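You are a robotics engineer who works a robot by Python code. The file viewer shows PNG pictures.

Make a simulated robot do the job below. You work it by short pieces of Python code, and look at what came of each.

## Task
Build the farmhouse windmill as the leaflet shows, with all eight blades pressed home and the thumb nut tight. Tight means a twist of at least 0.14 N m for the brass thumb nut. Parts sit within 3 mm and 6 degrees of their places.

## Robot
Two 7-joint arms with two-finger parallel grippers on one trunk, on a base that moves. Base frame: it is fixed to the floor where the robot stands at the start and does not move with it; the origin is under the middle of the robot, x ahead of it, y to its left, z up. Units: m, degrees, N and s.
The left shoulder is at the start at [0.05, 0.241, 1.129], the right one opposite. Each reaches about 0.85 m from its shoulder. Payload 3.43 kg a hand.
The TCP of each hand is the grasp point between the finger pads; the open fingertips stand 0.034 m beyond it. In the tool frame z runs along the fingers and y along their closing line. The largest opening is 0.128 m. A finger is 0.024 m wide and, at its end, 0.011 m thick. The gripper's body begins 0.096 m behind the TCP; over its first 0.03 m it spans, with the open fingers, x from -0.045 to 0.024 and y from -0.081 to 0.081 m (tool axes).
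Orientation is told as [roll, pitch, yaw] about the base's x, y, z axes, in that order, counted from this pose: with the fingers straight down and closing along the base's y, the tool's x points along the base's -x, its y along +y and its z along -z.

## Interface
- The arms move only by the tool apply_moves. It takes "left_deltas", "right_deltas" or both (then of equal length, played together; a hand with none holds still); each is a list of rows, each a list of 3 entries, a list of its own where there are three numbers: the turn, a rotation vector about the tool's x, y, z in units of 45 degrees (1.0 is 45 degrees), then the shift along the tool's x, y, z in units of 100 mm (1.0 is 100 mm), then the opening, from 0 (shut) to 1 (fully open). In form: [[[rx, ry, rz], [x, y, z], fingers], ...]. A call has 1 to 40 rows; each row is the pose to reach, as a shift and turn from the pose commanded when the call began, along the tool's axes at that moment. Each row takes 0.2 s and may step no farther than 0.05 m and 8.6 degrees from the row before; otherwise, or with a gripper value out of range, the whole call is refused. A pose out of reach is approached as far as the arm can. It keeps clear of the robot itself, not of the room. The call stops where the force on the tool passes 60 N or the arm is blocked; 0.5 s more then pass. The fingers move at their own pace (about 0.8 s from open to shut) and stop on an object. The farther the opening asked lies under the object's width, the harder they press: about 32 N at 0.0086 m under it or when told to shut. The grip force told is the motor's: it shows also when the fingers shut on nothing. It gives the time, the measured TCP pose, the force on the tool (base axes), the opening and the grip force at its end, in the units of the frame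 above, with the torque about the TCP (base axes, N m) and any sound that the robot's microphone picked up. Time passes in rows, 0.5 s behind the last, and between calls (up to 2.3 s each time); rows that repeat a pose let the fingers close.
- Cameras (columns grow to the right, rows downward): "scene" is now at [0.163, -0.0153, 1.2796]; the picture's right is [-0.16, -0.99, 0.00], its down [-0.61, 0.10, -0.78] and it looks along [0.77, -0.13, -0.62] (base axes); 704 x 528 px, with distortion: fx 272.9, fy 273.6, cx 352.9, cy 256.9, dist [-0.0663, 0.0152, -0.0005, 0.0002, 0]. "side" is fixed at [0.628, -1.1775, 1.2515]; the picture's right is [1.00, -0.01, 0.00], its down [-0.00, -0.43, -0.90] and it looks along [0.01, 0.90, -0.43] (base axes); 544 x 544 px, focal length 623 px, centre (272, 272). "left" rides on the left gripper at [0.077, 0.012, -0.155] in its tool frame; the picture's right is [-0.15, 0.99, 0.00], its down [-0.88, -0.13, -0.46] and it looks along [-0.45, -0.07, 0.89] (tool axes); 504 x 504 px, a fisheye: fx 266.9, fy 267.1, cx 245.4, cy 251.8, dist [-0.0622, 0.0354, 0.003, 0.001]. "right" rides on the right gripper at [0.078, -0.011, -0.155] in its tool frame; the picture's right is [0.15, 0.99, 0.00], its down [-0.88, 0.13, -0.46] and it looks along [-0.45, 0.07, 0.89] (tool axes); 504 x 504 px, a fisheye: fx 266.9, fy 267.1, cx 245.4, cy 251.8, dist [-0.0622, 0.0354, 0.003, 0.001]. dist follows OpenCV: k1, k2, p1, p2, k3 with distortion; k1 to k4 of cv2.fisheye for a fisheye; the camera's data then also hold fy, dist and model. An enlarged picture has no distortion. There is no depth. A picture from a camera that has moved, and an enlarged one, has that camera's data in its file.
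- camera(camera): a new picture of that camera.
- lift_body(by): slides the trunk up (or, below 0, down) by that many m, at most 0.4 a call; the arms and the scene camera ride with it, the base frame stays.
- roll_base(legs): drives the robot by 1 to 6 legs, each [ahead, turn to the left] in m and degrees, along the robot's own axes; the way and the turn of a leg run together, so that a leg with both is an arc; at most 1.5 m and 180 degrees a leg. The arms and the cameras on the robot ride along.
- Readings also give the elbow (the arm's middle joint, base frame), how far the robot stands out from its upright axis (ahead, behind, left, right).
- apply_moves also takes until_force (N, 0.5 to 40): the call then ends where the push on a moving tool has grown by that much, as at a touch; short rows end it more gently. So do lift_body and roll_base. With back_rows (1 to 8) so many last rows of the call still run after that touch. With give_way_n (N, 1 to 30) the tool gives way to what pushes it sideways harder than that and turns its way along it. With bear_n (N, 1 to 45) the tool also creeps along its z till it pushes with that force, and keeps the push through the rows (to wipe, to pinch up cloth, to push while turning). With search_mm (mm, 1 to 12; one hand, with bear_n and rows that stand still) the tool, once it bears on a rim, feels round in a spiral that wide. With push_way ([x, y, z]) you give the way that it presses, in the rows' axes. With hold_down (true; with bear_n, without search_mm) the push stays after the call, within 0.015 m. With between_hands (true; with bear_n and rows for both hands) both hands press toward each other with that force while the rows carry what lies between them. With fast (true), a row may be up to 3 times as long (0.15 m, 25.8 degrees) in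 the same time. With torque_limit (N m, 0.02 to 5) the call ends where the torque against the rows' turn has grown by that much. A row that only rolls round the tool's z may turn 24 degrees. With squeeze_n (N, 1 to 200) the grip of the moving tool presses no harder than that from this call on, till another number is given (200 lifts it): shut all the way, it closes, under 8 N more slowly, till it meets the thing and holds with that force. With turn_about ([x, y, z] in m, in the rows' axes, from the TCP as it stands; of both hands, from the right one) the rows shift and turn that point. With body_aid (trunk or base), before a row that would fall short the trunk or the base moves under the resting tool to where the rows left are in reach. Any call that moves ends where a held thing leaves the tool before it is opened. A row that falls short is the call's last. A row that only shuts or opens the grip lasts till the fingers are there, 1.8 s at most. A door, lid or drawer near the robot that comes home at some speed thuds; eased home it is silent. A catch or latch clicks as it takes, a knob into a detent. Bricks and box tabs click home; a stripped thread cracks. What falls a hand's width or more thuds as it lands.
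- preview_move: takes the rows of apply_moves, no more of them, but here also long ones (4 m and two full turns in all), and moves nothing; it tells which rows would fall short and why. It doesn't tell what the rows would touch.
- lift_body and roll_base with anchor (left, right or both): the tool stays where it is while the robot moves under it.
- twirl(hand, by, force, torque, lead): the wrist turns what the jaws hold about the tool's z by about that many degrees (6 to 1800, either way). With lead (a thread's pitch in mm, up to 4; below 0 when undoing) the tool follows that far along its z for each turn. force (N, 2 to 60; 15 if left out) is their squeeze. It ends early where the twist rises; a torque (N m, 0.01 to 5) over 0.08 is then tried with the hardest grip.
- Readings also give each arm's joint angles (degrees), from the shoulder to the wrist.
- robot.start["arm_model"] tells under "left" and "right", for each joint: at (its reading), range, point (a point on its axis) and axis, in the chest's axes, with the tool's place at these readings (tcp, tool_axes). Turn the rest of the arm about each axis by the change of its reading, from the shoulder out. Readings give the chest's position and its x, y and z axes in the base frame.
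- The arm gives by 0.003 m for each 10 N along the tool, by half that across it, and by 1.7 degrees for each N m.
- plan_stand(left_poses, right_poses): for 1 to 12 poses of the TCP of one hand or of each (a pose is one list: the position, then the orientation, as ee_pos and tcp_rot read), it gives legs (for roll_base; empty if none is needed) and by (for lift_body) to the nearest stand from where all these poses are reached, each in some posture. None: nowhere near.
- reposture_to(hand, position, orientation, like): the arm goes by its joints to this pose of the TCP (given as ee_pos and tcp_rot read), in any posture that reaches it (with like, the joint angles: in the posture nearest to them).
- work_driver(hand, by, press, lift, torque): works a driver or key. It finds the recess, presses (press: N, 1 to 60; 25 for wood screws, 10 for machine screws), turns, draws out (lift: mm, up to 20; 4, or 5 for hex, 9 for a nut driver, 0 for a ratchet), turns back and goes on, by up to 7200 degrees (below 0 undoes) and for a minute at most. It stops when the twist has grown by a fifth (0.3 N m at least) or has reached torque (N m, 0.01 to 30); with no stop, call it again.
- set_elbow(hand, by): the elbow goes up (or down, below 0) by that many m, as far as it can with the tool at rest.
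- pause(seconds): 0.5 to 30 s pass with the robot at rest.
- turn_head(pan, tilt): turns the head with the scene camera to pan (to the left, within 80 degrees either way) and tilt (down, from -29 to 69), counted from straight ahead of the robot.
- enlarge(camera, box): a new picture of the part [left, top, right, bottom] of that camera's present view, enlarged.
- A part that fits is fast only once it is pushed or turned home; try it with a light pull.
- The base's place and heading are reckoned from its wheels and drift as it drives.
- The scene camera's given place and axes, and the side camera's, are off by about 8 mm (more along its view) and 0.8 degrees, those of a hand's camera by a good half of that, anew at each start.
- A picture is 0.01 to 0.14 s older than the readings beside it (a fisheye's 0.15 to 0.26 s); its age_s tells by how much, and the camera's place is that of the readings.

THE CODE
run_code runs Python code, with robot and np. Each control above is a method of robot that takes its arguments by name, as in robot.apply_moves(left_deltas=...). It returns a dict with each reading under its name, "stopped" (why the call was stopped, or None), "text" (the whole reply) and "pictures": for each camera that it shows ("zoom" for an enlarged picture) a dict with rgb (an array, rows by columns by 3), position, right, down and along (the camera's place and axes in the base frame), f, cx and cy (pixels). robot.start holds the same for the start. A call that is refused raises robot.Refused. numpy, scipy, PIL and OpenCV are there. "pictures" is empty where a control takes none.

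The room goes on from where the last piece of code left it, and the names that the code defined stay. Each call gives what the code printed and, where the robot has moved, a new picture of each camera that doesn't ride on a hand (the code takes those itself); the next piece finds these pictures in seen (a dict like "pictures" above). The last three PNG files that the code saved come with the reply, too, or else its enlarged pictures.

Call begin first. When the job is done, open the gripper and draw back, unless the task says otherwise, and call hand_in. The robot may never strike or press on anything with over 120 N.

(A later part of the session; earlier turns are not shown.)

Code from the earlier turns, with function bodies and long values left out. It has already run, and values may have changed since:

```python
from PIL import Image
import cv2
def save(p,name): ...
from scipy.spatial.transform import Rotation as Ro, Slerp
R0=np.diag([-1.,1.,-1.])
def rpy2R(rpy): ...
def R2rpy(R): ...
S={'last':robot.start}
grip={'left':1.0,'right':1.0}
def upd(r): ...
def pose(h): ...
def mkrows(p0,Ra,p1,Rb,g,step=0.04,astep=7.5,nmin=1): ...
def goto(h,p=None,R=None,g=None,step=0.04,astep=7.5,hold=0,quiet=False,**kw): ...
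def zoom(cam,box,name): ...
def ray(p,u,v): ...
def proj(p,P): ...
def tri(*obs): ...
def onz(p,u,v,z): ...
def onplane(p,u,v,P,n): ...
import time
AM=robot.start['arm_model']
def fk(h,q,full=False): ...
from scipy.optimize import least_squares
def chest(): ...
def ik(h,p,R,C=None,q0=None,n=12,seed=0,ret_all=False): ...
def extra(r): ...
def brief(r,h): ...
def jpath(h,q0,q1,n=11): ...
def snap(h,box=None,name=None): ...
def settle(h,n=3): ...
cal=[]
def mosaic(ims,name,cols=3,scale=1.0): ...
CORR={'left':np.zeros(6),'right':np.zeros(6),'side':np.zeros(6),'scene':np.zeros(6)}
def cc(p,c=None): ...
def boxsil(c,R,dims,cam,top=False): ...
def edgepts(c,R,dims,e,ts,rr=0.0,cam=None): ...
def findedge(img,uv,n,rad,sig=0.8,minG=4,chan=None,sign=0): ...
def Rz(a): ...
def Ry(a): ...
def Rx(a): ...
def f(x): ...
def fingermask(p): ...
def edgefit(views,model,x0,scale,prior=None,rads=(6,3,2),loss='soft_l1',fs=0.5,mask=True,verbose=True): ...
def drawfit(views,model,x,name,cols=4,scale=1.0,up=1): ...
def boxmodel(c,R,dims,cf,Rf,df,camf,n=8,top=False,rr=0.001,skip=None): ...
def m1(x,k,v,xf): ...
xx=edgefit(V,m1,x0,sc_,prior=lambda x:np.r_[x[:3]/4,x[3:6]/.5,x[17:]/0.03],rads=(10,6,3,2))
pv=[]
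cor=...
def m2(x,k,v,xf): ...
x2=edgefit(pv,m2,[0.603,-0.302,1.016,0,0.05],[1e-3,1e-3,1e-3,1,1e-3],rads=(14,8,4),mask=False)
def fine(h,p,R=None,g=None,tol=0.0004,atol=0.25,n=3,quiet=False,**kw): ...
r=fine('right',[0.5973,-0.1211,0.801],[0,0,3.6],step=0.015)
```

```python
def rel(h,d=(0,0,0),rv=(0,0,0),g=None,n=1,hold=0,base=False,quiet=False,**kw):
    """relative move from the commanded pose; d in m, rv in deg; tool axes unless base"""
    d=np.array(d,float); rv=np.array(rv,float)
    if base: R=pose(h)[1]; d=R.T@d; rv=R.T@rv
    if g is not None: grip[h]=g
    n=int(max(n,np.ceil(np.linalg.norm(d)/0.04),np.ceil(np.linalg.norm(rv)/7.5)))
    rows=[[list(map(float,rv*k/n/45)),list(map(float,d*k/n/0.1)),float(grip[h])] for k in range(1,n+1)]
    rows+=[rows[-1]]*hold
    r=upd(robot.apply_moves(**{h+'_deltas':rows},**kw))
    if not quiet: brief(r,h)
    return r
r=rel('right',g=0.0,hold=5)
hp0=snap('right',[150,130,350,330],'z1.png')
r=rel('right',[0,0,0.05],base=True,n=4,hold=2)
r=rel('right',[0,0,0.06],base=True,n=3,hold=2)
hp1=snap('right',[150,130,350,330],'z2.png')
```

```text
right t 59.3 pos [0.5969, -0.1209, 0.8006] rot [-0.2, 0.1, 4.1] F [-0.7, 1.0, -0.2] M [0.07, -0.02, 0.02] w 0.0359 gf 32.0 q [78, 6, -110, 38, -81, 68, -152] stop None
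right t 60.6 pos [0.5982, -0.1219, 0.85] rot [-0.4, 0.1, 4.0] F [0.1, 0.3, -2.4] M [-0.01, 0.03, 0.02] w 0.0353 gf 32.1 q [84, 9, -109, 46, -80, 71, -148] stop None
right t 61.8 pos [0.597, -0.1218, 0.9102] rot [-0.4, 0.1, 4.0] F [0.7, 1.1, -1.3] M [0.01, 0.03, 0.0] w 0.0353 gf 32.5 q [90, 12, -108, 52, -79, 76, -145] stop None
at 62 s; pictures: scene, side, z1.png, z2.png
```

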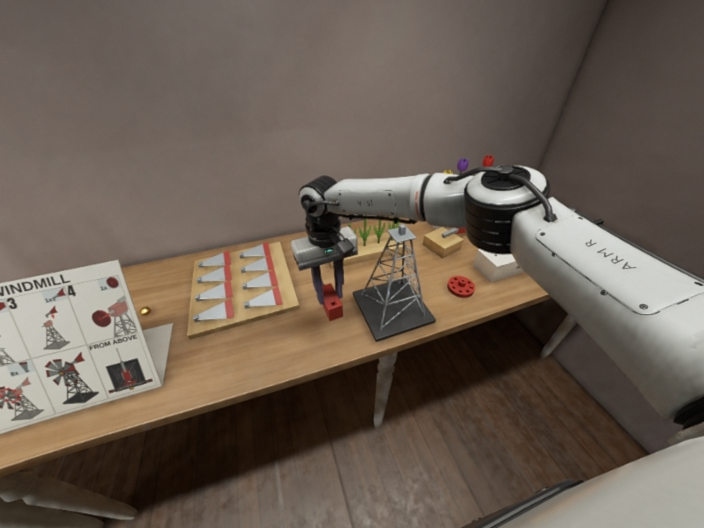

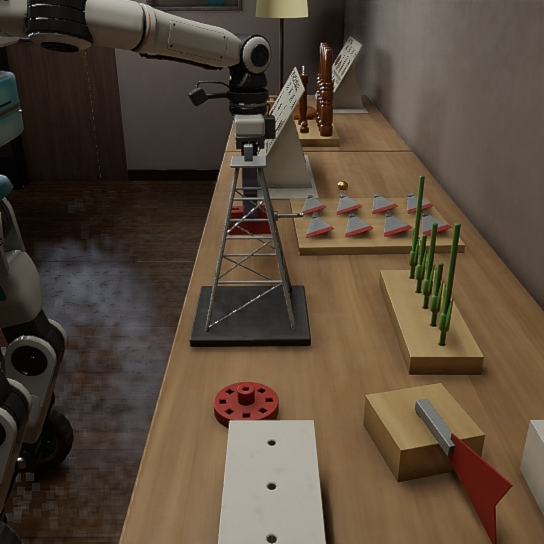

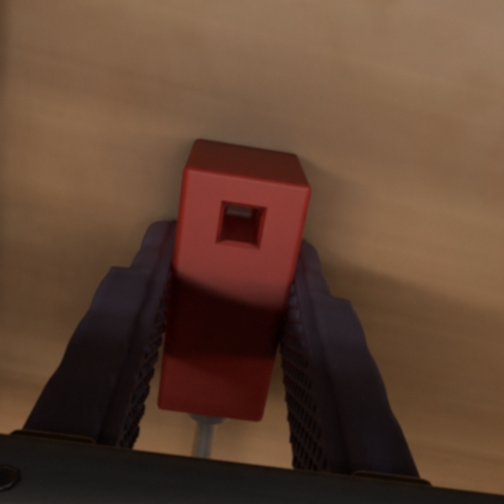

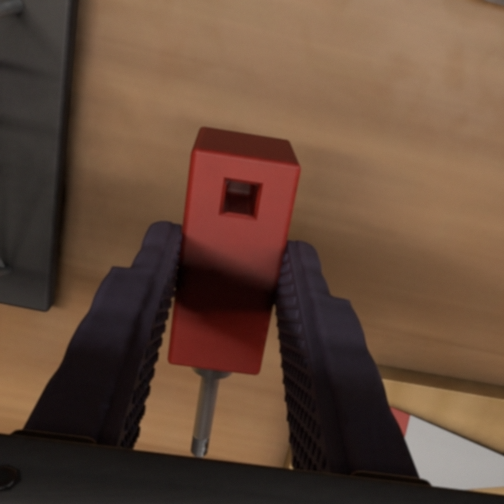

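```python
def toolview(p):
    """camera expressed in the tool frame (nominal mount, then corrected)"""
    q=dict(p); m=MOUNT[p['cam']]
    q['position']=m[0]; q['right'],q['down'],q['along']=m[1].T
    return q
def getmount(ps):
    ts=[];Rs=[]
    for p in ps:
        ts.append(p['tR'].T@(p['position']-p['tp'])); Rs.append(p['tR'].T@np.stack([p['right'],p['down'],p['along']],1))
    print(np.round(np.std(ts,0),5))
    return np.mean(ts,0),Ro.from_matrix(Rs).mean().as_matrix()
MOUNT={'right':getmount([c[1] for c in cal]+pv)}
print(MOUNT)
HD=np.array([0.080,0.0353,0.0455])
def m3(x,k,v,xf):
    cam=cc(toolview(v)); camf=cam['position']
    def hb(x): return x[:3],R0@Ro.from_rotvec(np.radians(x[3:6])).as_matrix(),HD
    P,T=boxmodel(*hb(x),*hb(xf),camf,n=14,top=True)
    return cam,P,T,dict(sig=1.0,minG=2)
def cornerfit(v,uvs,loc,x0,R_=R0):
    cam=cc(toolview(v))
    f=lambda x:(proj(cam,x[:3]+np.array(loc)@(R_@Ro.from_rotvec(np.radians(x[3:6])).as_matrix()).T)-np.array(uvs)).ravel()
    s=least_squares(f,x0,x_scale=[1e-3]*3+[1]*3); print('res',np.round(s.fun,1)); return s.x
hx,hy,hz=HD/2
loc=[(-hx,-hy,hz),(-hx,hy,hz),(hx,hy,hz),(hx,-hy,hz),(-hx,-hy,-hz),(-hx,hy,-hz)]
a0=cornerfit(hp0,[(183,168),(311,187),(264,422),(158,408),(196,138),(298,153)],loc,[0,0,0.023,0,0,0]); print(np.round(a0,4))
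a1=cornerfit(hp1,[(190,150),(301,166),(260,375),(167,362),(200,127),(291,140)],loc,[0,0,0.023,0,0,0]); print(np.round(a1,4))
r=upd(robot.pause(seconds=2)); brief(r,'right')
hp2=snap('right',[150,130,350,330],'z2.png')
z=zoom('side',[200,160,310,270],'z1.png')
```

```text
[0.0006  0.00072 0.00081]
{'right': (array([ 0.07853371, -0.01168325, -0.15518654]), array([[ 1.46273389e-01, -8.80217528e-01, -4.51465612e-01],
       [ 9.89244147e-01,  1.29996376e-01,  6.70593812e-02],
       [-3.37949357e-04, -4.56418717e-01,  8.89765048e-01]]))}
res [-0.4 -0.1  0.3 -0.  -0.4 -0.4  0.4  0.3 -0.  -0.1  0.1  0.3]
[ 0.0006  0.      0.0229  0.4934 -0.2996  0.2649]
res [ 0.5 -0.4 -0.8  0.3 -0.3 -0.1  0.5  0.8  0.7 -0.7 -0.5  0.1]
[-5.000e-04 -2.000e-04  5.290e-02  4.122e-01 -1.785e-01  1.329e-01]
right t 63.8 pos [0.5969, -0.1218, 0.9104] rot [-0.4, 0.1, 4.0] F [0.1, 0.3, -2.1] M [0.0, 0.0, 0.03] w 0.0353 gf 32.6 q [90, 12, -108, 52, -79, 76, -145] stop None
at 64 s; pictures: scene, side, z2.png, z1.png
```

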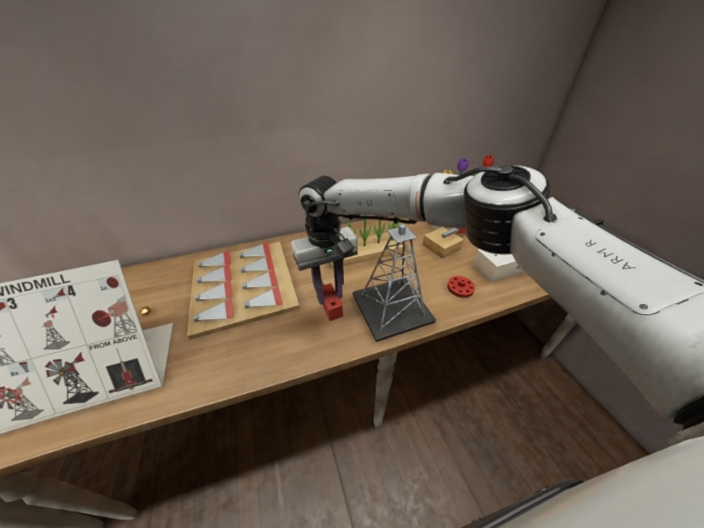

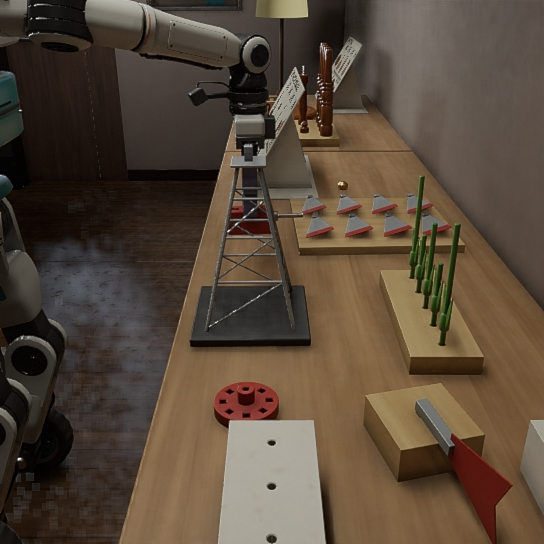

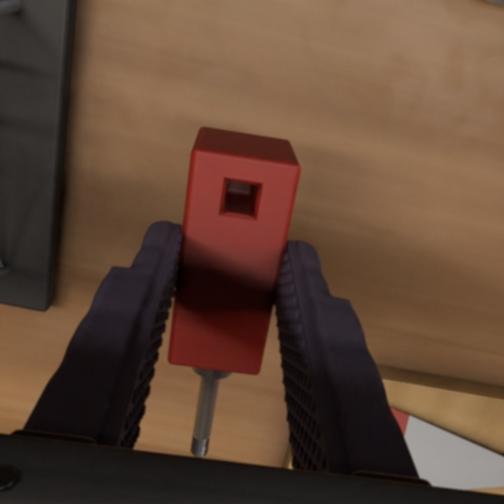

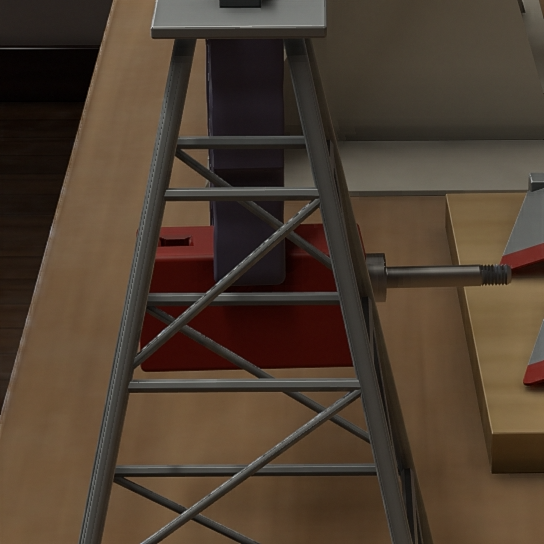

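```python
r=rel('right',[0,0,-0.072],base=True,n=10,hold=1)
p=snap('right',[150,130,350,330]); 
r=rel('right',[0,0,-0.012],base=True,n=12,until_force=4)
p2=snap('right',[150,130,350,330]); mosaic([p,p2],'m.png',2)
for p in [c[1] for c in cal]+pv+[hp0,hp1,hp2]:
    Rc=np.stack([p['right'],p['down'],p['along']],1); Rt=Rc@MOUNT['right'][1].T; pt=p['position']-Rt@MOUNT['right'][0]
    print(np.round(pt,4),np.round((p['tp']-pt)*1000,1),np.round(R2rpy(Rt),2),np.round(np.degrees(Ro.from_matrix(p['tR']@Rt.T).as_rotvec()),2))
```

```text
right t 66.2 pos [0.595, -0.118, 0.8382] rot [-0.4, 0.1, 4.1] F [-0.4, 0.2, -1.3] M [0.01, 0.03, 0.01] w 0.0353 gf 32.0 q [82, 8, -109, 45, -82, 71, -148] stop None
right t 69.0 pos [0.5976, -0.1219, 0.8299] rot [-0.4, 0.0, 4.0] F [0.2, 0.1, 0.8] M [0.04, -0.06, 0.01] w 0.0353 gf 32.3 q [81, 8, -109, 43, -82, 70, -149] stop stopped in row 12 (right hand): the force on the tool changed by as much as was asked; the commanded pose now lies on the row's line, as far along as the tool got stopped in row 12 (right hand): the force on the tool changed by as much as was asked; the commanded pose now lies on the row's line, as far along as the tool got
[ 0.5827 -0.1196  0.9018] [-0.6  0.9 -1. ] [ 0.14 -0.18  0.1 ] [ 0.06 -0.02 -0.1 ]
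[ 0.5802 -0.1095  0.9701] [-0.7 -0.7  0.4] [ -0.22   0.13 -29.69] [-0.23 -0.03 -0.01]
[ 0.5868 -0.1095  0.8997] [-1.3  0.   1.3] [  0.32   0.31 -60.14] [-0.02  0.02 -0.16]
[ 0.5859 -0.1007  0.8802] [-0.2 -0.4 -1.5] [ 1.211e+01 -2.000e-02 -8.988e+01] [ 0.02  0.01 -0.02]
[ 0.5828 -0.1207  0.9193] [-0.   0.6 -0. ] [ 1.4000e-01 -6.0000e-02 -1.3504e+02] [0.   0.06 0.04]
[ 0.5871 -0.1209  0.9599] [-0.8 -0.   0.3] [-2.0000e-02 -2.0000e-02  1.7991e+02] [-0.02 -0.12 -0.01]
[ 0.5805 -0.1177  0.8735] [-0.6 -0.8  0.6] [-6.000e-02 -1.223e+01  1.798e+02] [ 0.04 -0.03  0.19]
[ 0.5884 -0.1244  0.8582] [-0.1  0.5  0. ] [-4.000e-02  9.000e-02  1.799e+02] [-0.04 -0.01  0.  ]
[ 0.6007 -0.2996  1.1204] [-0.   0.6 -1.1] [-9.0e-02  6.0e-02  1.8e+02] [-0.09 -0.04 -0.1 ]
[ 0.5993 -0.3012  1.0993] [1.  0.5 0.4] [ -0.1   -0.16 -90.04] [0.06 0.1  0.04]
[ 0.5793 -0.2899  1.1101] [0.8 1.3 0.7] [  0.14  -0.11 -20.02] [ 0.12 -0.13  0.12]
[ 0.5985 -0.1216  0.8006] [-1.6  0.7 -0. ] [-0.36  0.04  4.05] [0.15 0.07 0.05]
[ 0.5981 -0.1209  0.9111] [-1.1 -0.9 -0.9] [-0.43  0.21  4.02] [ 0.04 -0.11 -0.02]
[ 0.5981 -0.1208  0.9113] [-1.2 -1.  -0.9] [-0.42  0.18  4.02] [ 0.03 -0.07 -0.02]
at 69 s; pictures: scene, side, m.png
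```

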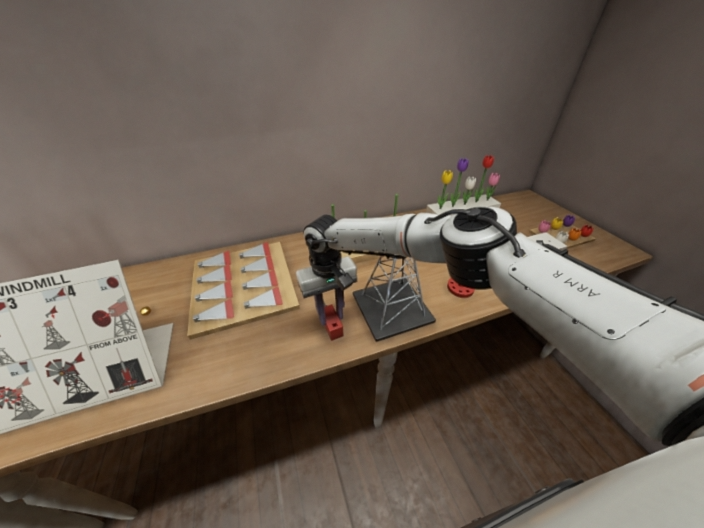

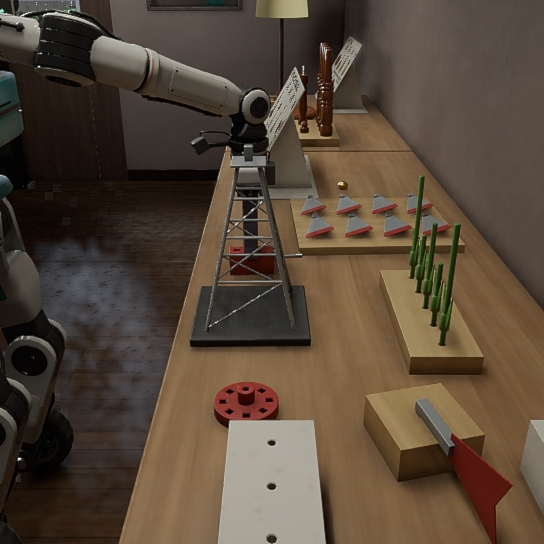

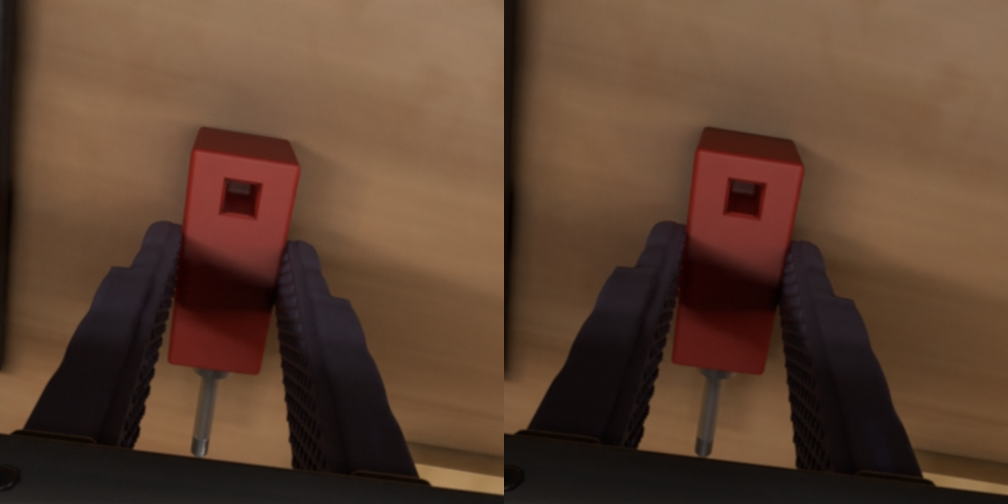

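```python
MS={'left':[],'right':[]}
MOUNT['left']=None
def rawpose(h):
    r=S['last']; return np.array(r[h+'_ee_pos'],float), rpy2R(r[h+'_tcp_rot'])
def campose(h,p):
    Rc=np.stack([p['right'],p['down'],p['along']],1); U,_,Vt=np.linalg.svd(Rc); Rc=U@Vt
    Rt=Rc@MOUNT[h][1].T; return p['position']-Rt@MOUNT[h][0],Rt
PC={}
def pose(h):
    key=(S['last']['time'],h)
    if key not in PC:
        p=robot.camera(camera=h)['pictures'][h]; tp,tR=rawpose(h)
        MS[h].append((tR.T@(p['position']-tp),tR.T@np.stack([p['right'],p['down'],p['along']],1)))
        PC[key]={k:v for k,v in p.items() if k!='rgb'}
    if MOUNT[h] is None: return rawpose(h)
    return campose(h,PC[key])
def pp(h):
    p,R=pose(h); print(h,'cam-pose',np.round(p,4),np.round(R2rpy(R),2))
t=time.time(); pp('right'); print(time.time()-t)
r=rel('right',g=0.5,hold=4); pp('right')
r=rel('right',[0,0,-0.029],base=True,n=4,hold=1); pp('right')
q0=snap('right',[150,130,350,330])
r=rel('right',g=0.0,hold=6); pp('right')
q1=snap('right',[150,130,350,330])
r=rel('right',[0,0,0.012],base=True,n=6,hold=2); pp('right')
q2=snap('right',[150,130,350,330])
r=rel('right',[0,0,0.03],base=True,n=6,hold=2); pp('right')
q3=snap('right',[150,130,350,330])
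mosaic([q0,q1,q2,q3],'m.png',4,0.7)
```

```text
right cam-pose [ 0.5996 -0.12    0.8304] [-0.41 -0.01  4.02]
1.8991827964782715
right t 70.6 pos [0.5959, -0.1203, 0.8298] rot [-0.4, 0.0, 4.0] F [0.3, -0.7, -0.4] M [0.03, 0.01, -0.01] w 0.0643 gf 0.0 q [81, 8, -109, 44, -82, 70, -149] stop None
right cam-pose [ 0.5981 -0.1207  0.8299] [-0.36  0.02  4.01]
right t 71.9 pos [0.5973, -0.1198, 0.7995] rot [-0.4, 0.0, 4.0] F [-0.4, 0.3, 0.7] M [0.05, 0.02, 0.0] w 0.0643 gf 0.1 q [78, 6, -109, 38, -82, 68, -151] stop None
right cam-pose [ 0.5979 -0.119   0.8018] [-0.37 -0.03  4.  ]
right t 73.9 pos [0.5952, -0.1196, 0.8015] rot [-0.3, -0.2, 4.1] F [-1.2, 0.7, -0.1] M [0.06, -0.04, 0.0] w 0.0358 gf 32.3 q [78, 6, -109, 39, -82, 68, -151] stop None
right cam-pose [ 0.598  -0.1191  0.8024] [-0.34 -0.14  4.05]
right t 75.6 pos [0.5962, -0.1208, 0.8139] rot [-0.4, 0.0, 3.9] F [-0.5, 0.4, -0.8] M [0.01, 0.02, 0.0] w 0.0358 gf 32.1 q [79, 7, -109, 41, -82, 69, -150] stop None
right cam-pose [ 0.5982 -0.1202  0.8133] [-0.41  0.1   4.06]
right t 77.3 pos [0.5966, -0.1216, 0.844] rot [-0.4, 0.0, 3.9] F [0.6, -0.2, -2.3] M [0.0, 0.01, -0.01] w 0.0358 gf 32.4 q [82, 9, -108, 46, -82, 71, -148] stop None
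right cam-pose [ 0.5979 -0.1201  0.8444] [-0.35  0.07  4.  ]
at 77 s; pictures: scene, side, m.png
```

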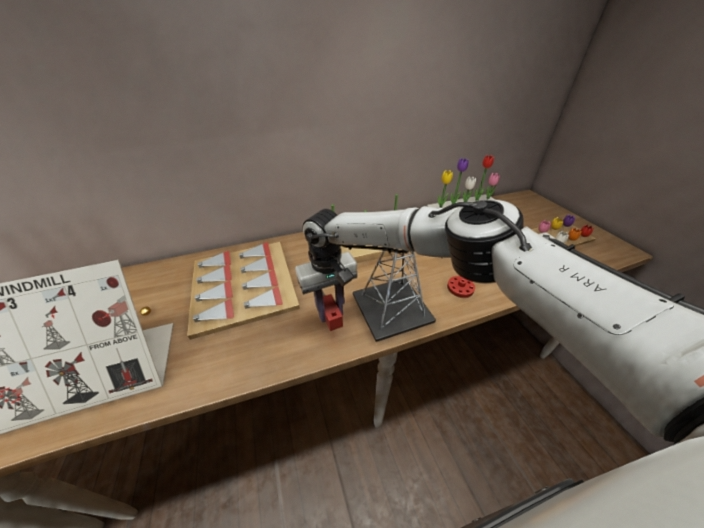

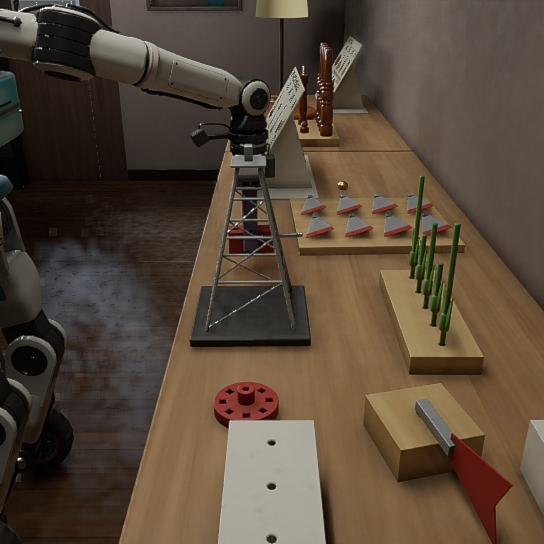

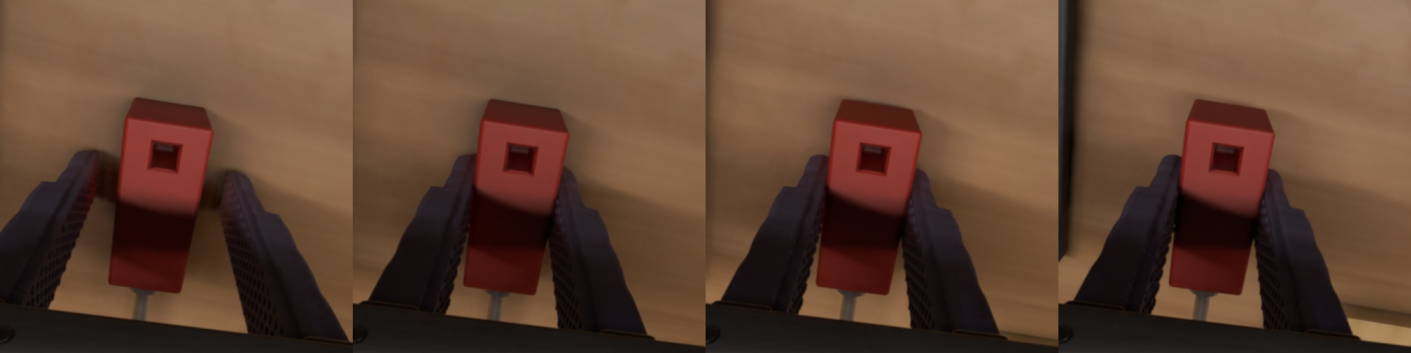

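```python
def follow(h,ways,q0=None,C=None,ds=0.04,da=8,verbose=False):
    """predict joint path along straight moves (min-norm IK), returns min margin and last q"""
    c,Rc=C if C is not None else chest()
    q=np.array(S['last'][h+'_joint angles'] if q0 is None else q0,float)
    rg=np.array(AM[h]['range']); mid=rg.mean(1); half=(rg[:,1]-rg[:,0])/2
    p0,R_=fk(h,q); p0=Rc@p0+c; R_=Rc@R_; out=[]
    for p1,R1 in ways:
        R1=np.array(R1,float); R1=rpy2R(R1) if R1.shape==(3,) else R1; p1=np.array(p1,float)
        rv=Ro.from_matrix(R_.T@R1).as_rotvec(); n=int(max(1,np.ceil(np.linalg.norm(p1-p0)/ds),np.ceil(np.degrees(np.linalg.norm(rv))/da)))
        mg=999;err=0
        for k in range(1,n+1):
            pl=Rc.T@(p0+(p1-p0)*k/n-c); Rl=Rc.T@R_@Ro.from_rotvec(rv*k/n).as_matrix(); qp=q.copy()
            def f(q):
                pp_,RR=fk(h,q); return np.r_[(pp_-pl)*1000,Ro.from_matrix(RR.T@Rl).as_rotvec()*200,0.3*((q-mid)/half)**5,0.02*(q-qp)]
            s=least_squares(f,np.clip(q,rg[:,0]+.01,rg[:,1]-.01),bounds=(rg[:,0],rg[:,1]),max_nfev=15); q=s.x
            mg=min(mg,np.min(half-np.abs(q-mid))); err=max(err,np.linalg.norm(s.fun[:6]))
        el=Rc@fk(h,q,True)[2][3]+c
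        out.append((round(mg,1),round(err,1),np.round(q).astype(int),np.round(el,2))); p0,R_=p1,R1
        if verbose: print(out[-1])
    return out
Rv=Rz(15)@Rx(75)@Rz(-90)@R0
follow('right',[([0.48,-0.12,1.0],[0,0,4]),([0.42,-0.15,1.1],[0,0,-90]),([0.40,-0.2,1.18],Rv)],verbose=True)
r=goto('right',[0.56,-0.12,0.95],[0,0,4],step=0.025)
r=goto('right',[0.46,-0.12,1.0],[0,0,4],step=0.025)
r=goto('right',[0.42,-0.15,1.1],[0,0,-90])
r=goto('right',[0.40,-0.2,1.18],Rv,hold=2)
r=upd(robot.turn_head(pan=-25,tilt=35))
sc=snap('scene'); c_=proj(sc,pose('right')[0]+pose('right')[1][:,2]*0.04)[0]
us=snap('scene',[int(c_[0]-70),int(c_[1]-55),int(c_[0]+70),int(c_[1]+55)],'z1.png')
hq=snap('right',[150,130,350,330],'z2.png')
```

```text
(np.float64(32.2), np.float64(0.0), array([ 103,   29, -104,   94,  -79,   81, -121]), array([ 0.33, -0.37,  1.28]))
(np.float64(29.1), np.float64(0.0), array([ 121,   37, -107,  106,  -66,   86,  -25]), array([ 0.28, -0.41,  1.35]))
(np.float64(31.2), np.float64(0.0), array([ 94,  69, -92,  94, -14,  82, -86]), array([ 0.18, -0.53,  1.23]))
right t 78.8 pos [0.5591, -0.1208, 0.9468] rot [0.2, 0.0, 4.0] F [0.0, 0.1, -1.2] M [0.0, 0.0, -0.02] w 0.0358 gf 31.8 q [95, 20, -106, 69, -81, 78, -136] stop None
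right t 80.2 pos [0.4583, -0.1186, 1.0012] rot [0.2, -0.1, 4.0] F [-0.7, 0.8, -0.9] M [0.02, 0.02, 0.03] w 0.0358 gf 31.6 q [104, 31, -105, 99, -79, 80, -118] stop None
right t 83.1 pos [0.4178, -0.1508, 1.0999] rot [-0.4, 0.4, -90.5] F [-0.5, 0.1, -2.0] M [0.01, -0.03, 0.01] w 0.0358 gf 31.9 q [122, 37, -108, 106, -65, 85, -25] stop None
right t 86.0 pos [0.3982, -0.1995, 1.1788] rot [1.6, 74.7, -73.4] F [-0.3, 0.0, -1.4] M [-0.04, -0.02, -0.02] w 0.0358 gf 32.3 q [93, 70, -90, 94, -15, 82, -86] stop None
at 87 s; pictures: scene, side, z1.png, z2.png
```

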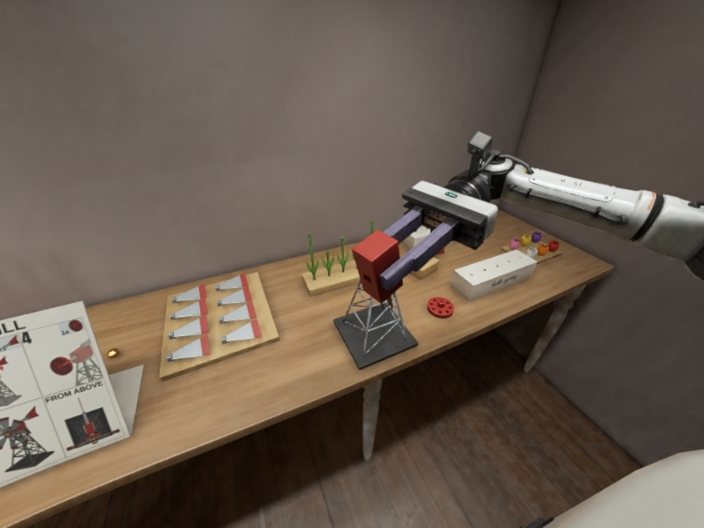

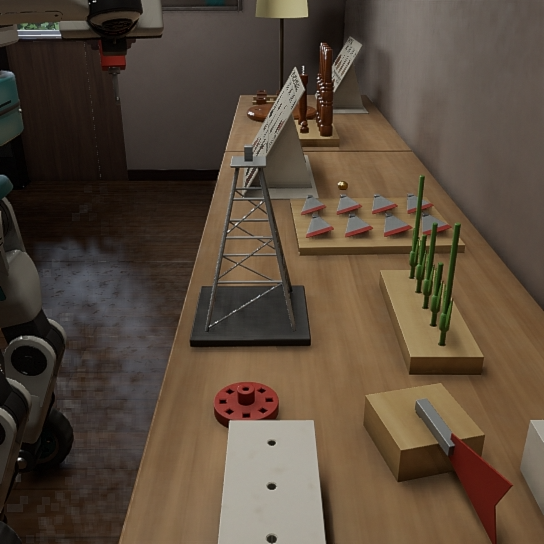

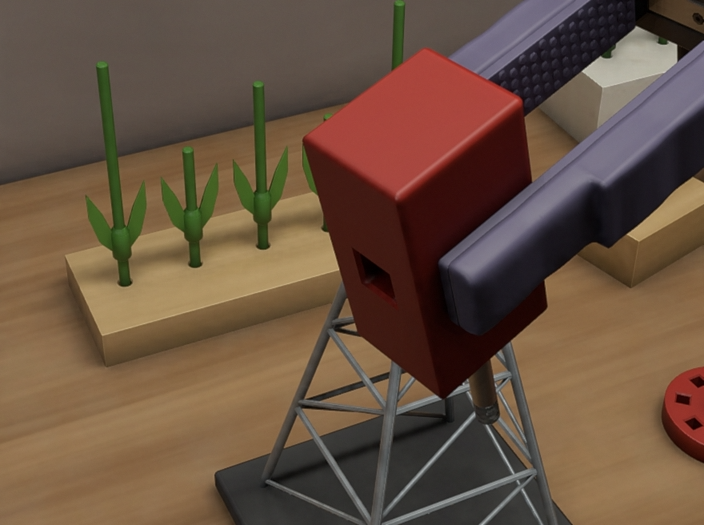

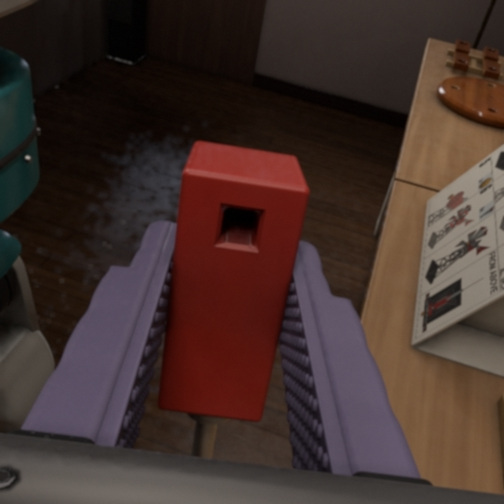

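```python
src=np.float32([(303,136),(398,200),(444,398),(355,332)]); dst=np.float32([(-40,-18),(-40,18),(40,18),(40,-18)])
H=cv2.getPerspectiveTransform(src,dst)
print(cv2.perspectiveTransform(np.float32([[(353,248),(389,274),(397,306),(362,281)]]),H))
HD=np.array([0.080,0.036,0.046]); hx,hy,hz=HD/2
loc=[(-hx,-hy,hz),(-hx,hy,hz),(hx,hy,hz),(hx,-hy,hz),(-hx,-hy,-hz),(-hx,hy,-hz)]
xh=edgefit([hq],m3,[0.0006,0,0.0245,0,0,0],[1e-3]*3+[1]*3,rads=(6,3,2),mask=False); print(np.round(xh,4))
drawfit([hq],m3,xh,'z2.png',1,up=1.5)
Image.fromarray(us['rgb'][110:420,280:480]).resize((600,930),Image.BICUBIC).save('z1.png')
```

```text
[[[-3.1642706 -7.969501 ]
  [-2.8926432  6.063505 ]
  [10.132011   6.157994 ]
  [10.19642   -7.706715 ]]]
rad 6 n [98] med|res| 0.37
rad 3 n [98] med|res| 0.33
rad 2 n [98] med|res| 0.24
[-4.000e-04 -6.000e-04  2.390e-02 -1.006e-01  5.785e-01 -1.901e-01]
at 87 s; pictures: z2.png, z1.png
```

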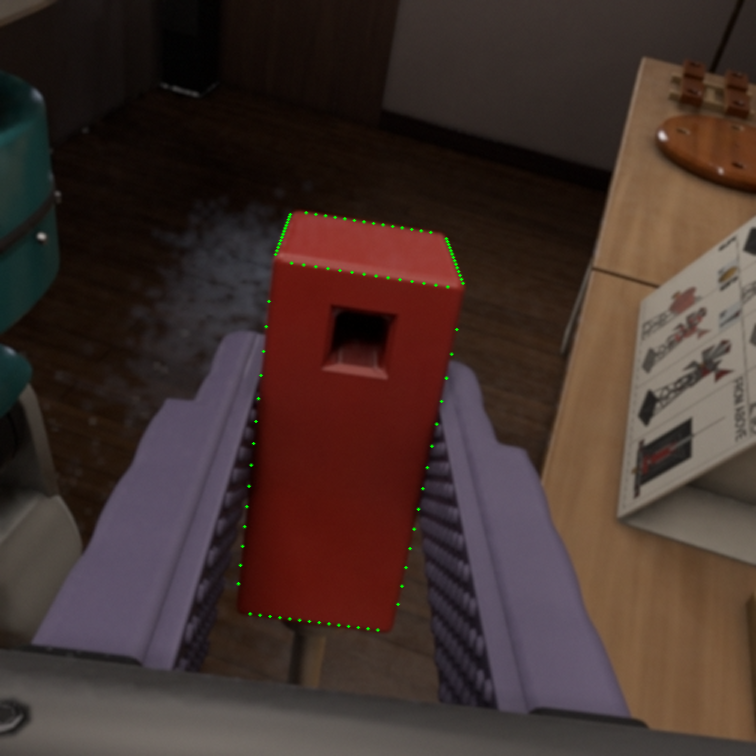

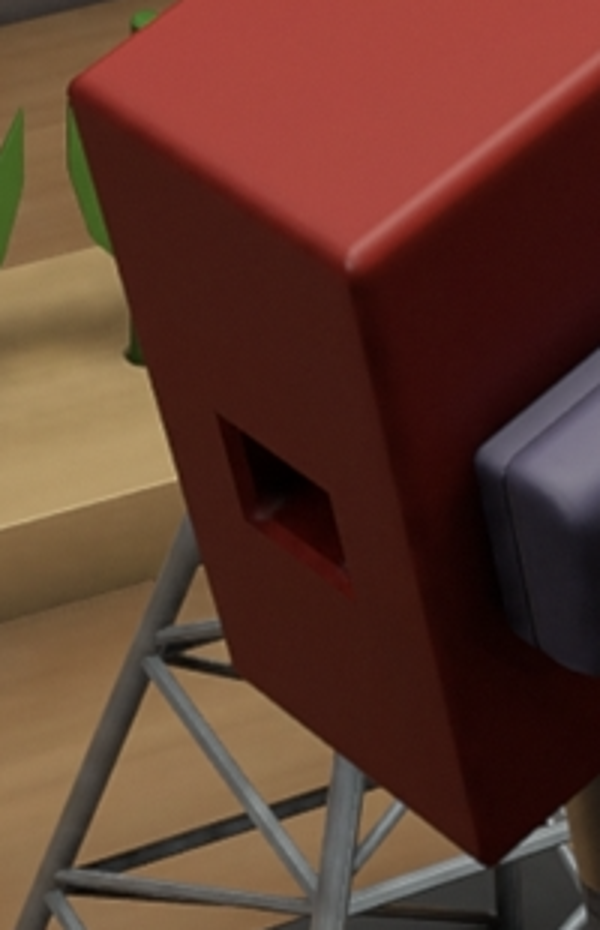

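```python
src=np.float32([(302.7,138.3),(397.3,198.3),(443.3,399.3),(357.7,334)])
H=cv2.getPerspectiveTransform(src,dst)
o=cv2.perspectiveTransform(np.float32([[(352.7,246.7),(393.3,273.3),(399,310.7),(361.7,284.3)]]),H); print(o,o.mean(1))
r=goto('right',[0.44,-0.2,1.13],[0,0,-90])
r=goto('right',[0.50,-0.25,1.13],[0,0,-179.75])
r=goto('right',[0.6067,-0.3017,1.12],[0,0,-179.75],hold=1); pp('right')
r=goto('right',[0.6067,-0.3017,1.09],[0,0,-179.75],step=0.01,hold=2); pp('right')
r=upd(robot.turn_head(pan=-30,tilt=33)); pp('right')
def zoomat(cam,P,half,name=None):
    if cam in('left','right'):
        p=dict(robot.camera(camera=cam)['pictures'][cam]); p['cam']=cam
    else: p=snap(cam)
    c_=proj(cc(p),P)[0]; hw=half*(4/3 if cam=='scene' else 1)
    W,Hh=p['rgb'].shape[1],p['rgb'].shape[0]
    c_=np.array([np.clip(c_[0],hw,W-hw),np.clip(c_[1],half,Hh-half)])
    return snap(cam,[int(round(c_[0]-hw)),int(round(c_[1]-half)),int(round(c_[0]+hw)),int(round(c_[1]+half))],name)
s1=zoomat('side',[0.595,-0.31,1.045],48,'z1.png')
s2=zoomat('scene',[0.595,-0.305,1.045],33,'z2.png')
```

```text
[[[-5.267688 -7.82718 ]
  [-6.052109  8.509249]
  [10.333355  6.874871]
  [10.580415 -8.376135]]] [[ 2.3984933  -0.20479882]]
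right t 89.8 pos [0.4401, -0.2004, 1.1324] rot [-0.1, -0.1, -89.8] F [0.5, -0.3, -2.2] M [0.05, -0.03, 0.0] w 0.0358 gf 31.9 q [122, 42, -106, 101, -66, 93, -34] stop None
right t 92.6 pos [0.4985, -0.2505, 1.1281] rot [0.0, 0.1, 179.9] F [0.2, 0.6, -1.5] M [0.02, 0.0, 0.0] w 0.0358 gf 32.1 q [126, 41, -117, 87, -64, 89, 40] stop None
right t 94.0 pos [0.6053, -0.3029, 1.118] rot [-0.1, 0.2, -179.9] F [0.2, 0.0, -2.6] M [-0.02, -0.04, 0.02] w 0.0358 gf 31.9 q [114, 28, -117, 48, -64, 93, 16] stop None
right cam-pose [ 0.6039 -0.3016  1.1183] [-8.0000e-02  2.8000e-01 -1.7974e+02]
right t 95.2 pos [0.6097, -0.301, 1.0885] rot [-0.2, -0.4, -179.9] F [1.0, -0.4, -1.2] M [0.01, 0.04, 0.0] w 0.0358 gf 32.1 q [111, 27, -117, 48, -64, 91, 16] stop None
right cam-pose [ 0.6085 -0.3004  1.0904] [  -0.29   -0.31 -179.83]
right cam-pose [ 0.6086 -0.3008  1.0909] [  -0.29   -0.23 -179.74]
at 96 s; pictures: scene, side, z1.png, z2.png
```

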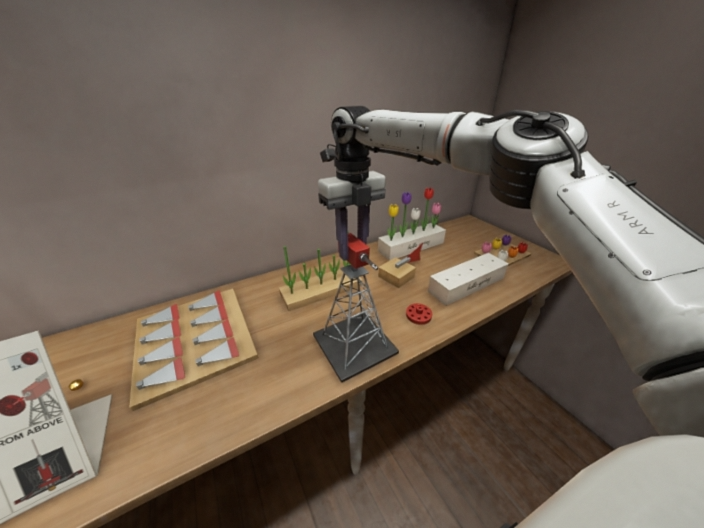

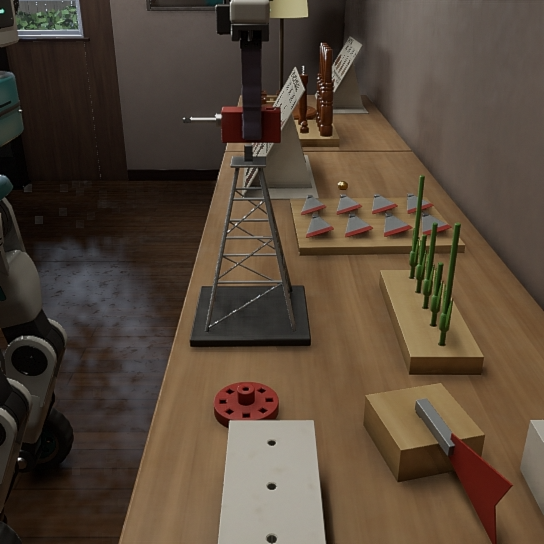

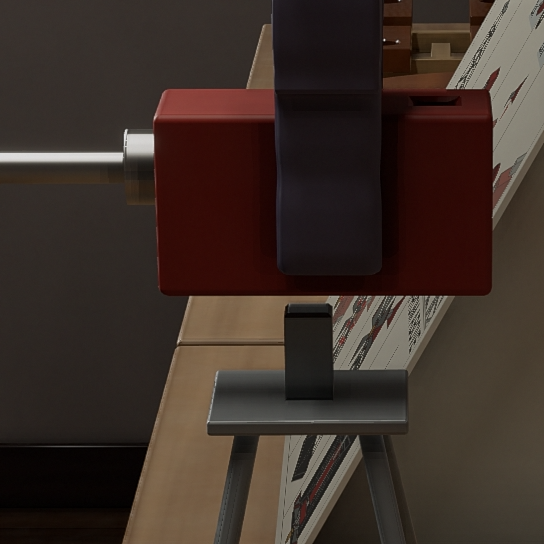

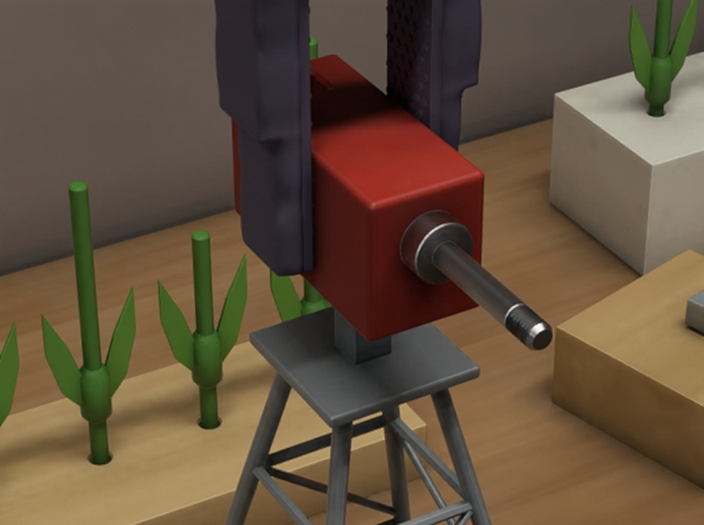

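```python
pl=[onz(s2,*u,1.016) for u in [(332,417),(480,367),(251,333)]]; print(pl)
print(onplane(s1,326,295,[0,-0.3017-0.018,0],[0,1,0]),onplane(s1,308,421,[0,-0.3017-0.025,0],[0,1,0]),onplane(s1,308.5,399,[0,-0.3017-0.006,0],[0,1,0]),onplane(s1,326,116,[0,-0.3017-0.018,0],[0,1,0]))
for dz in (0.026,0.027,0.028):
    hd=[onz(s2,*u,1.016+dz) for u in [(370,340),(478,303)]]; print(dz,hd,(hd[0]+hd[1])/2-(pl[0]+pl[1])/2)
```

```text
[array([ 0.5689, -0.2829,  1.016 ]), array([ 0.568 , -0.3309,  1.016 ]), array([ 0.6155, -0.2823,  1.016 ])]
[ 0.60878797 -0.3197      1.04191574] [ 0.60406102 -0.3267      1.01228674] [ 0.60374457 -0.3077      1.0126128 ] [ 0.60939824 -0.3197      1.08517877]
0.026 [array([ 0.5638, -0.2919,  1.042 ]), array([ 0.564 , -0.3266,  1.042 ])] [-0.00455 -0.00235  0.026  ]
0.027 [array([ 0.5625, -0.2911,  1.043 ]), array([ 0.5627, -0.3257,  1.043 ])] [-0.00585 -0.0015   0.027  ]
0.028 [array([ 0.5613, -0.2904,  1.044 ]), array([ 0.5615, -0.3249,  1.044 ])] [-0.00705 -0.00075  0.028  ]
at 96 s; pictures: none, as the robot has not moved
```

```python
r=rel('right',[-0.0019,-0.0008,-0.003],base=True,n=2,hold=3); pp('right')
r=rel('right',[0,0,-0.014],base=True,n=14,until_force=4); pp('right')
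s1=zoomat('side',[0.595,-0.31,1.045],48,'z1.png')
```

```text
right t 97.3 pos [0.6074, -0.3031, 1.0873] rot [-0.1, -0.4, -179.7] F [0.8, 0.8, -3.0] M [-0.01, -0.03, 0.01] w 0.0358 gf 32.1 q [111, 28, -118, 49, -65, 90, 16] stop None
right cam-pose [ 0.6058 -0.3042  1.0882] [-1.800e-01 -1.400e-01 -1.798e+02]
right t 99.7 pos [0.6083, -0.3016, 1.0832] rot [0.0, -0.4, -179.7] F [-0.3, -0.3, 1.6] M [0.0, -0.02, 0.0] w 0.0358 gf 32.2 q [111, 28, -117, 49, -65, 90, 16] stop stopped in row 9 (right hand): the force on the tool changed by as much as was asked; the commanded pose now lies on the row's line, as far along as the tool got stopped in row 9 (right hand): the force on the tool changed by as much as was asked; the commanded pose now lies on the row's line, as far along as the tool got
right cam-pose [ 0.6077 -0.302   1.0832] [-1.1000e-01 -2.6000e-01 -1.7986e+02]
at 100 s; pictures: scene, side, z1.png
```

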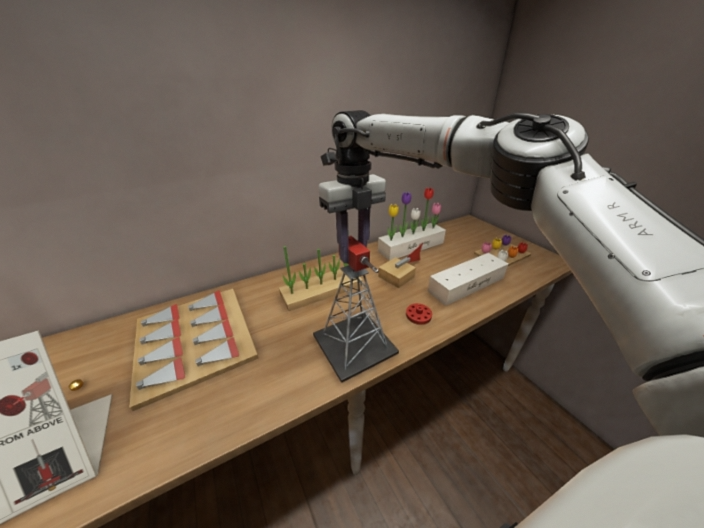

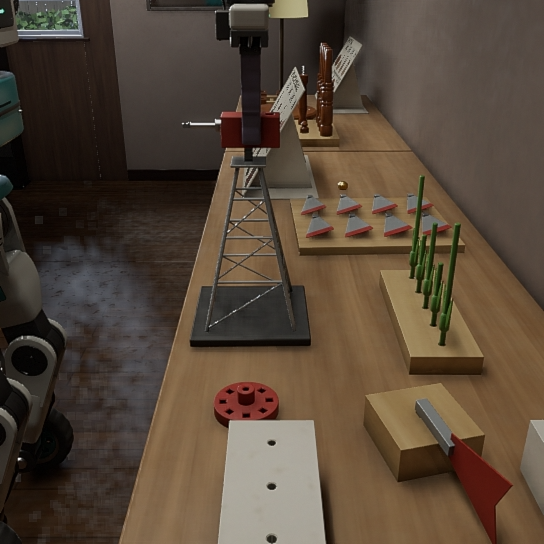

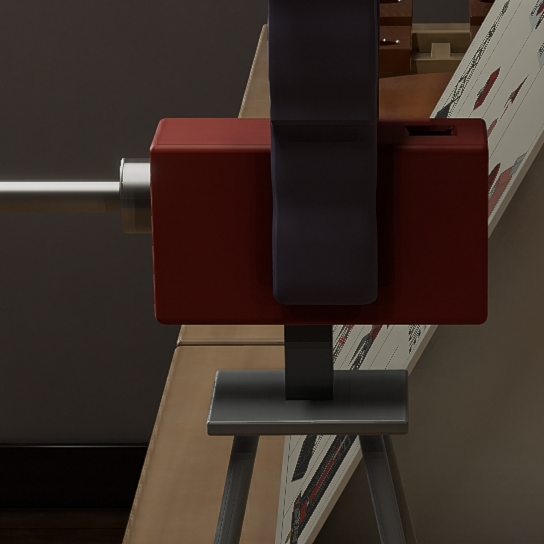

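```python
r=rel('right',n=2,bear_n=12,search_mm=5); pp('right')
s1=zoomat('side',[0.595,-0.31,1.045],48,'z1.png')
```

```text
right t 103.3 pos [0.6058, -0.3013, 1.0611] rot [-0.1, 0.0, -179.8] F [-1.4, 1.2, 0.0] M [0.02, 0.08, 0.03] w 0.0358 gf 31.8 q [109, 30, -118, 52, -66, 87, 18] stop stopped in row 2 (right hand): it sank and bears again, or is held from two sides; the commanded pose is now the measured one the right tool went since the first touch: [-0.0009, 0.0006, -0.0204] stopped in row 2 (right hand): it sank and bears again, or is held from two sides; the commanded pose is now the measured one
right cam-pose [ 0.6054 -0.3038  1.0609] [-1.0000e-01 -8.0000e-02 -1.7979e+02]
at 103 s; pictures: scene, side, z1.png
```

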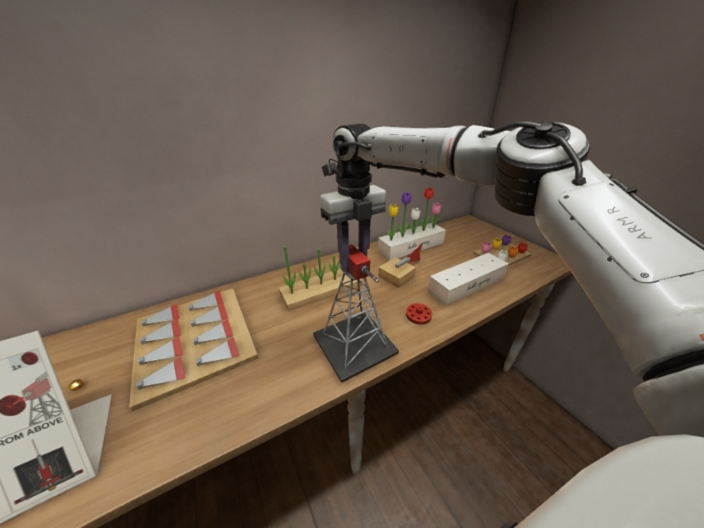

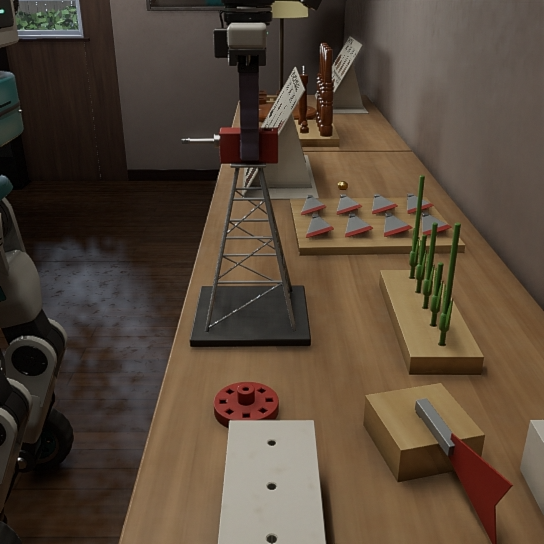

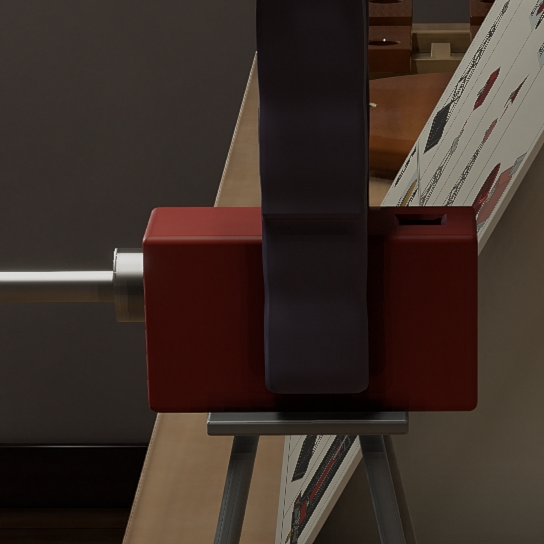

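```python
r=rel('right',n=10,bear_n=25); pp('right')
r=upd(robot.pause(seconds=0.6)); brief(r,'right')
s1=zoomat('side',[0.595,-0.31,1.045],48)
```

```text
right t 105.5 pos [0.6057, -0.3012, 1.0609] rot [0.0, 0.4, -179.8] F [-2.0, -2.3, 22.6] M [-0.04, 0.17, 0.05] w 0.0358 gf 31.7 q [109, 30, -117, 52, -66, 87, 18] stop None
right cam-pose [ 0.6056 -0.3018  1.0613] [ 4.0000e-02  4.0000e-01 -1.7975e+02]
right t 106.1 pos [0.6057, -0.3012, 1.0609] rot [0.0, 0.4, -179.8] F [-1.7, -2.0, 23.7] M [-0.08, 0.22, 0.05] w 0.0358 gf 31.8 q [109, 30, -117, 52, -66, 87, 18] stop None
at 106 s; pictures: scene, side, 185_zoom.png
```

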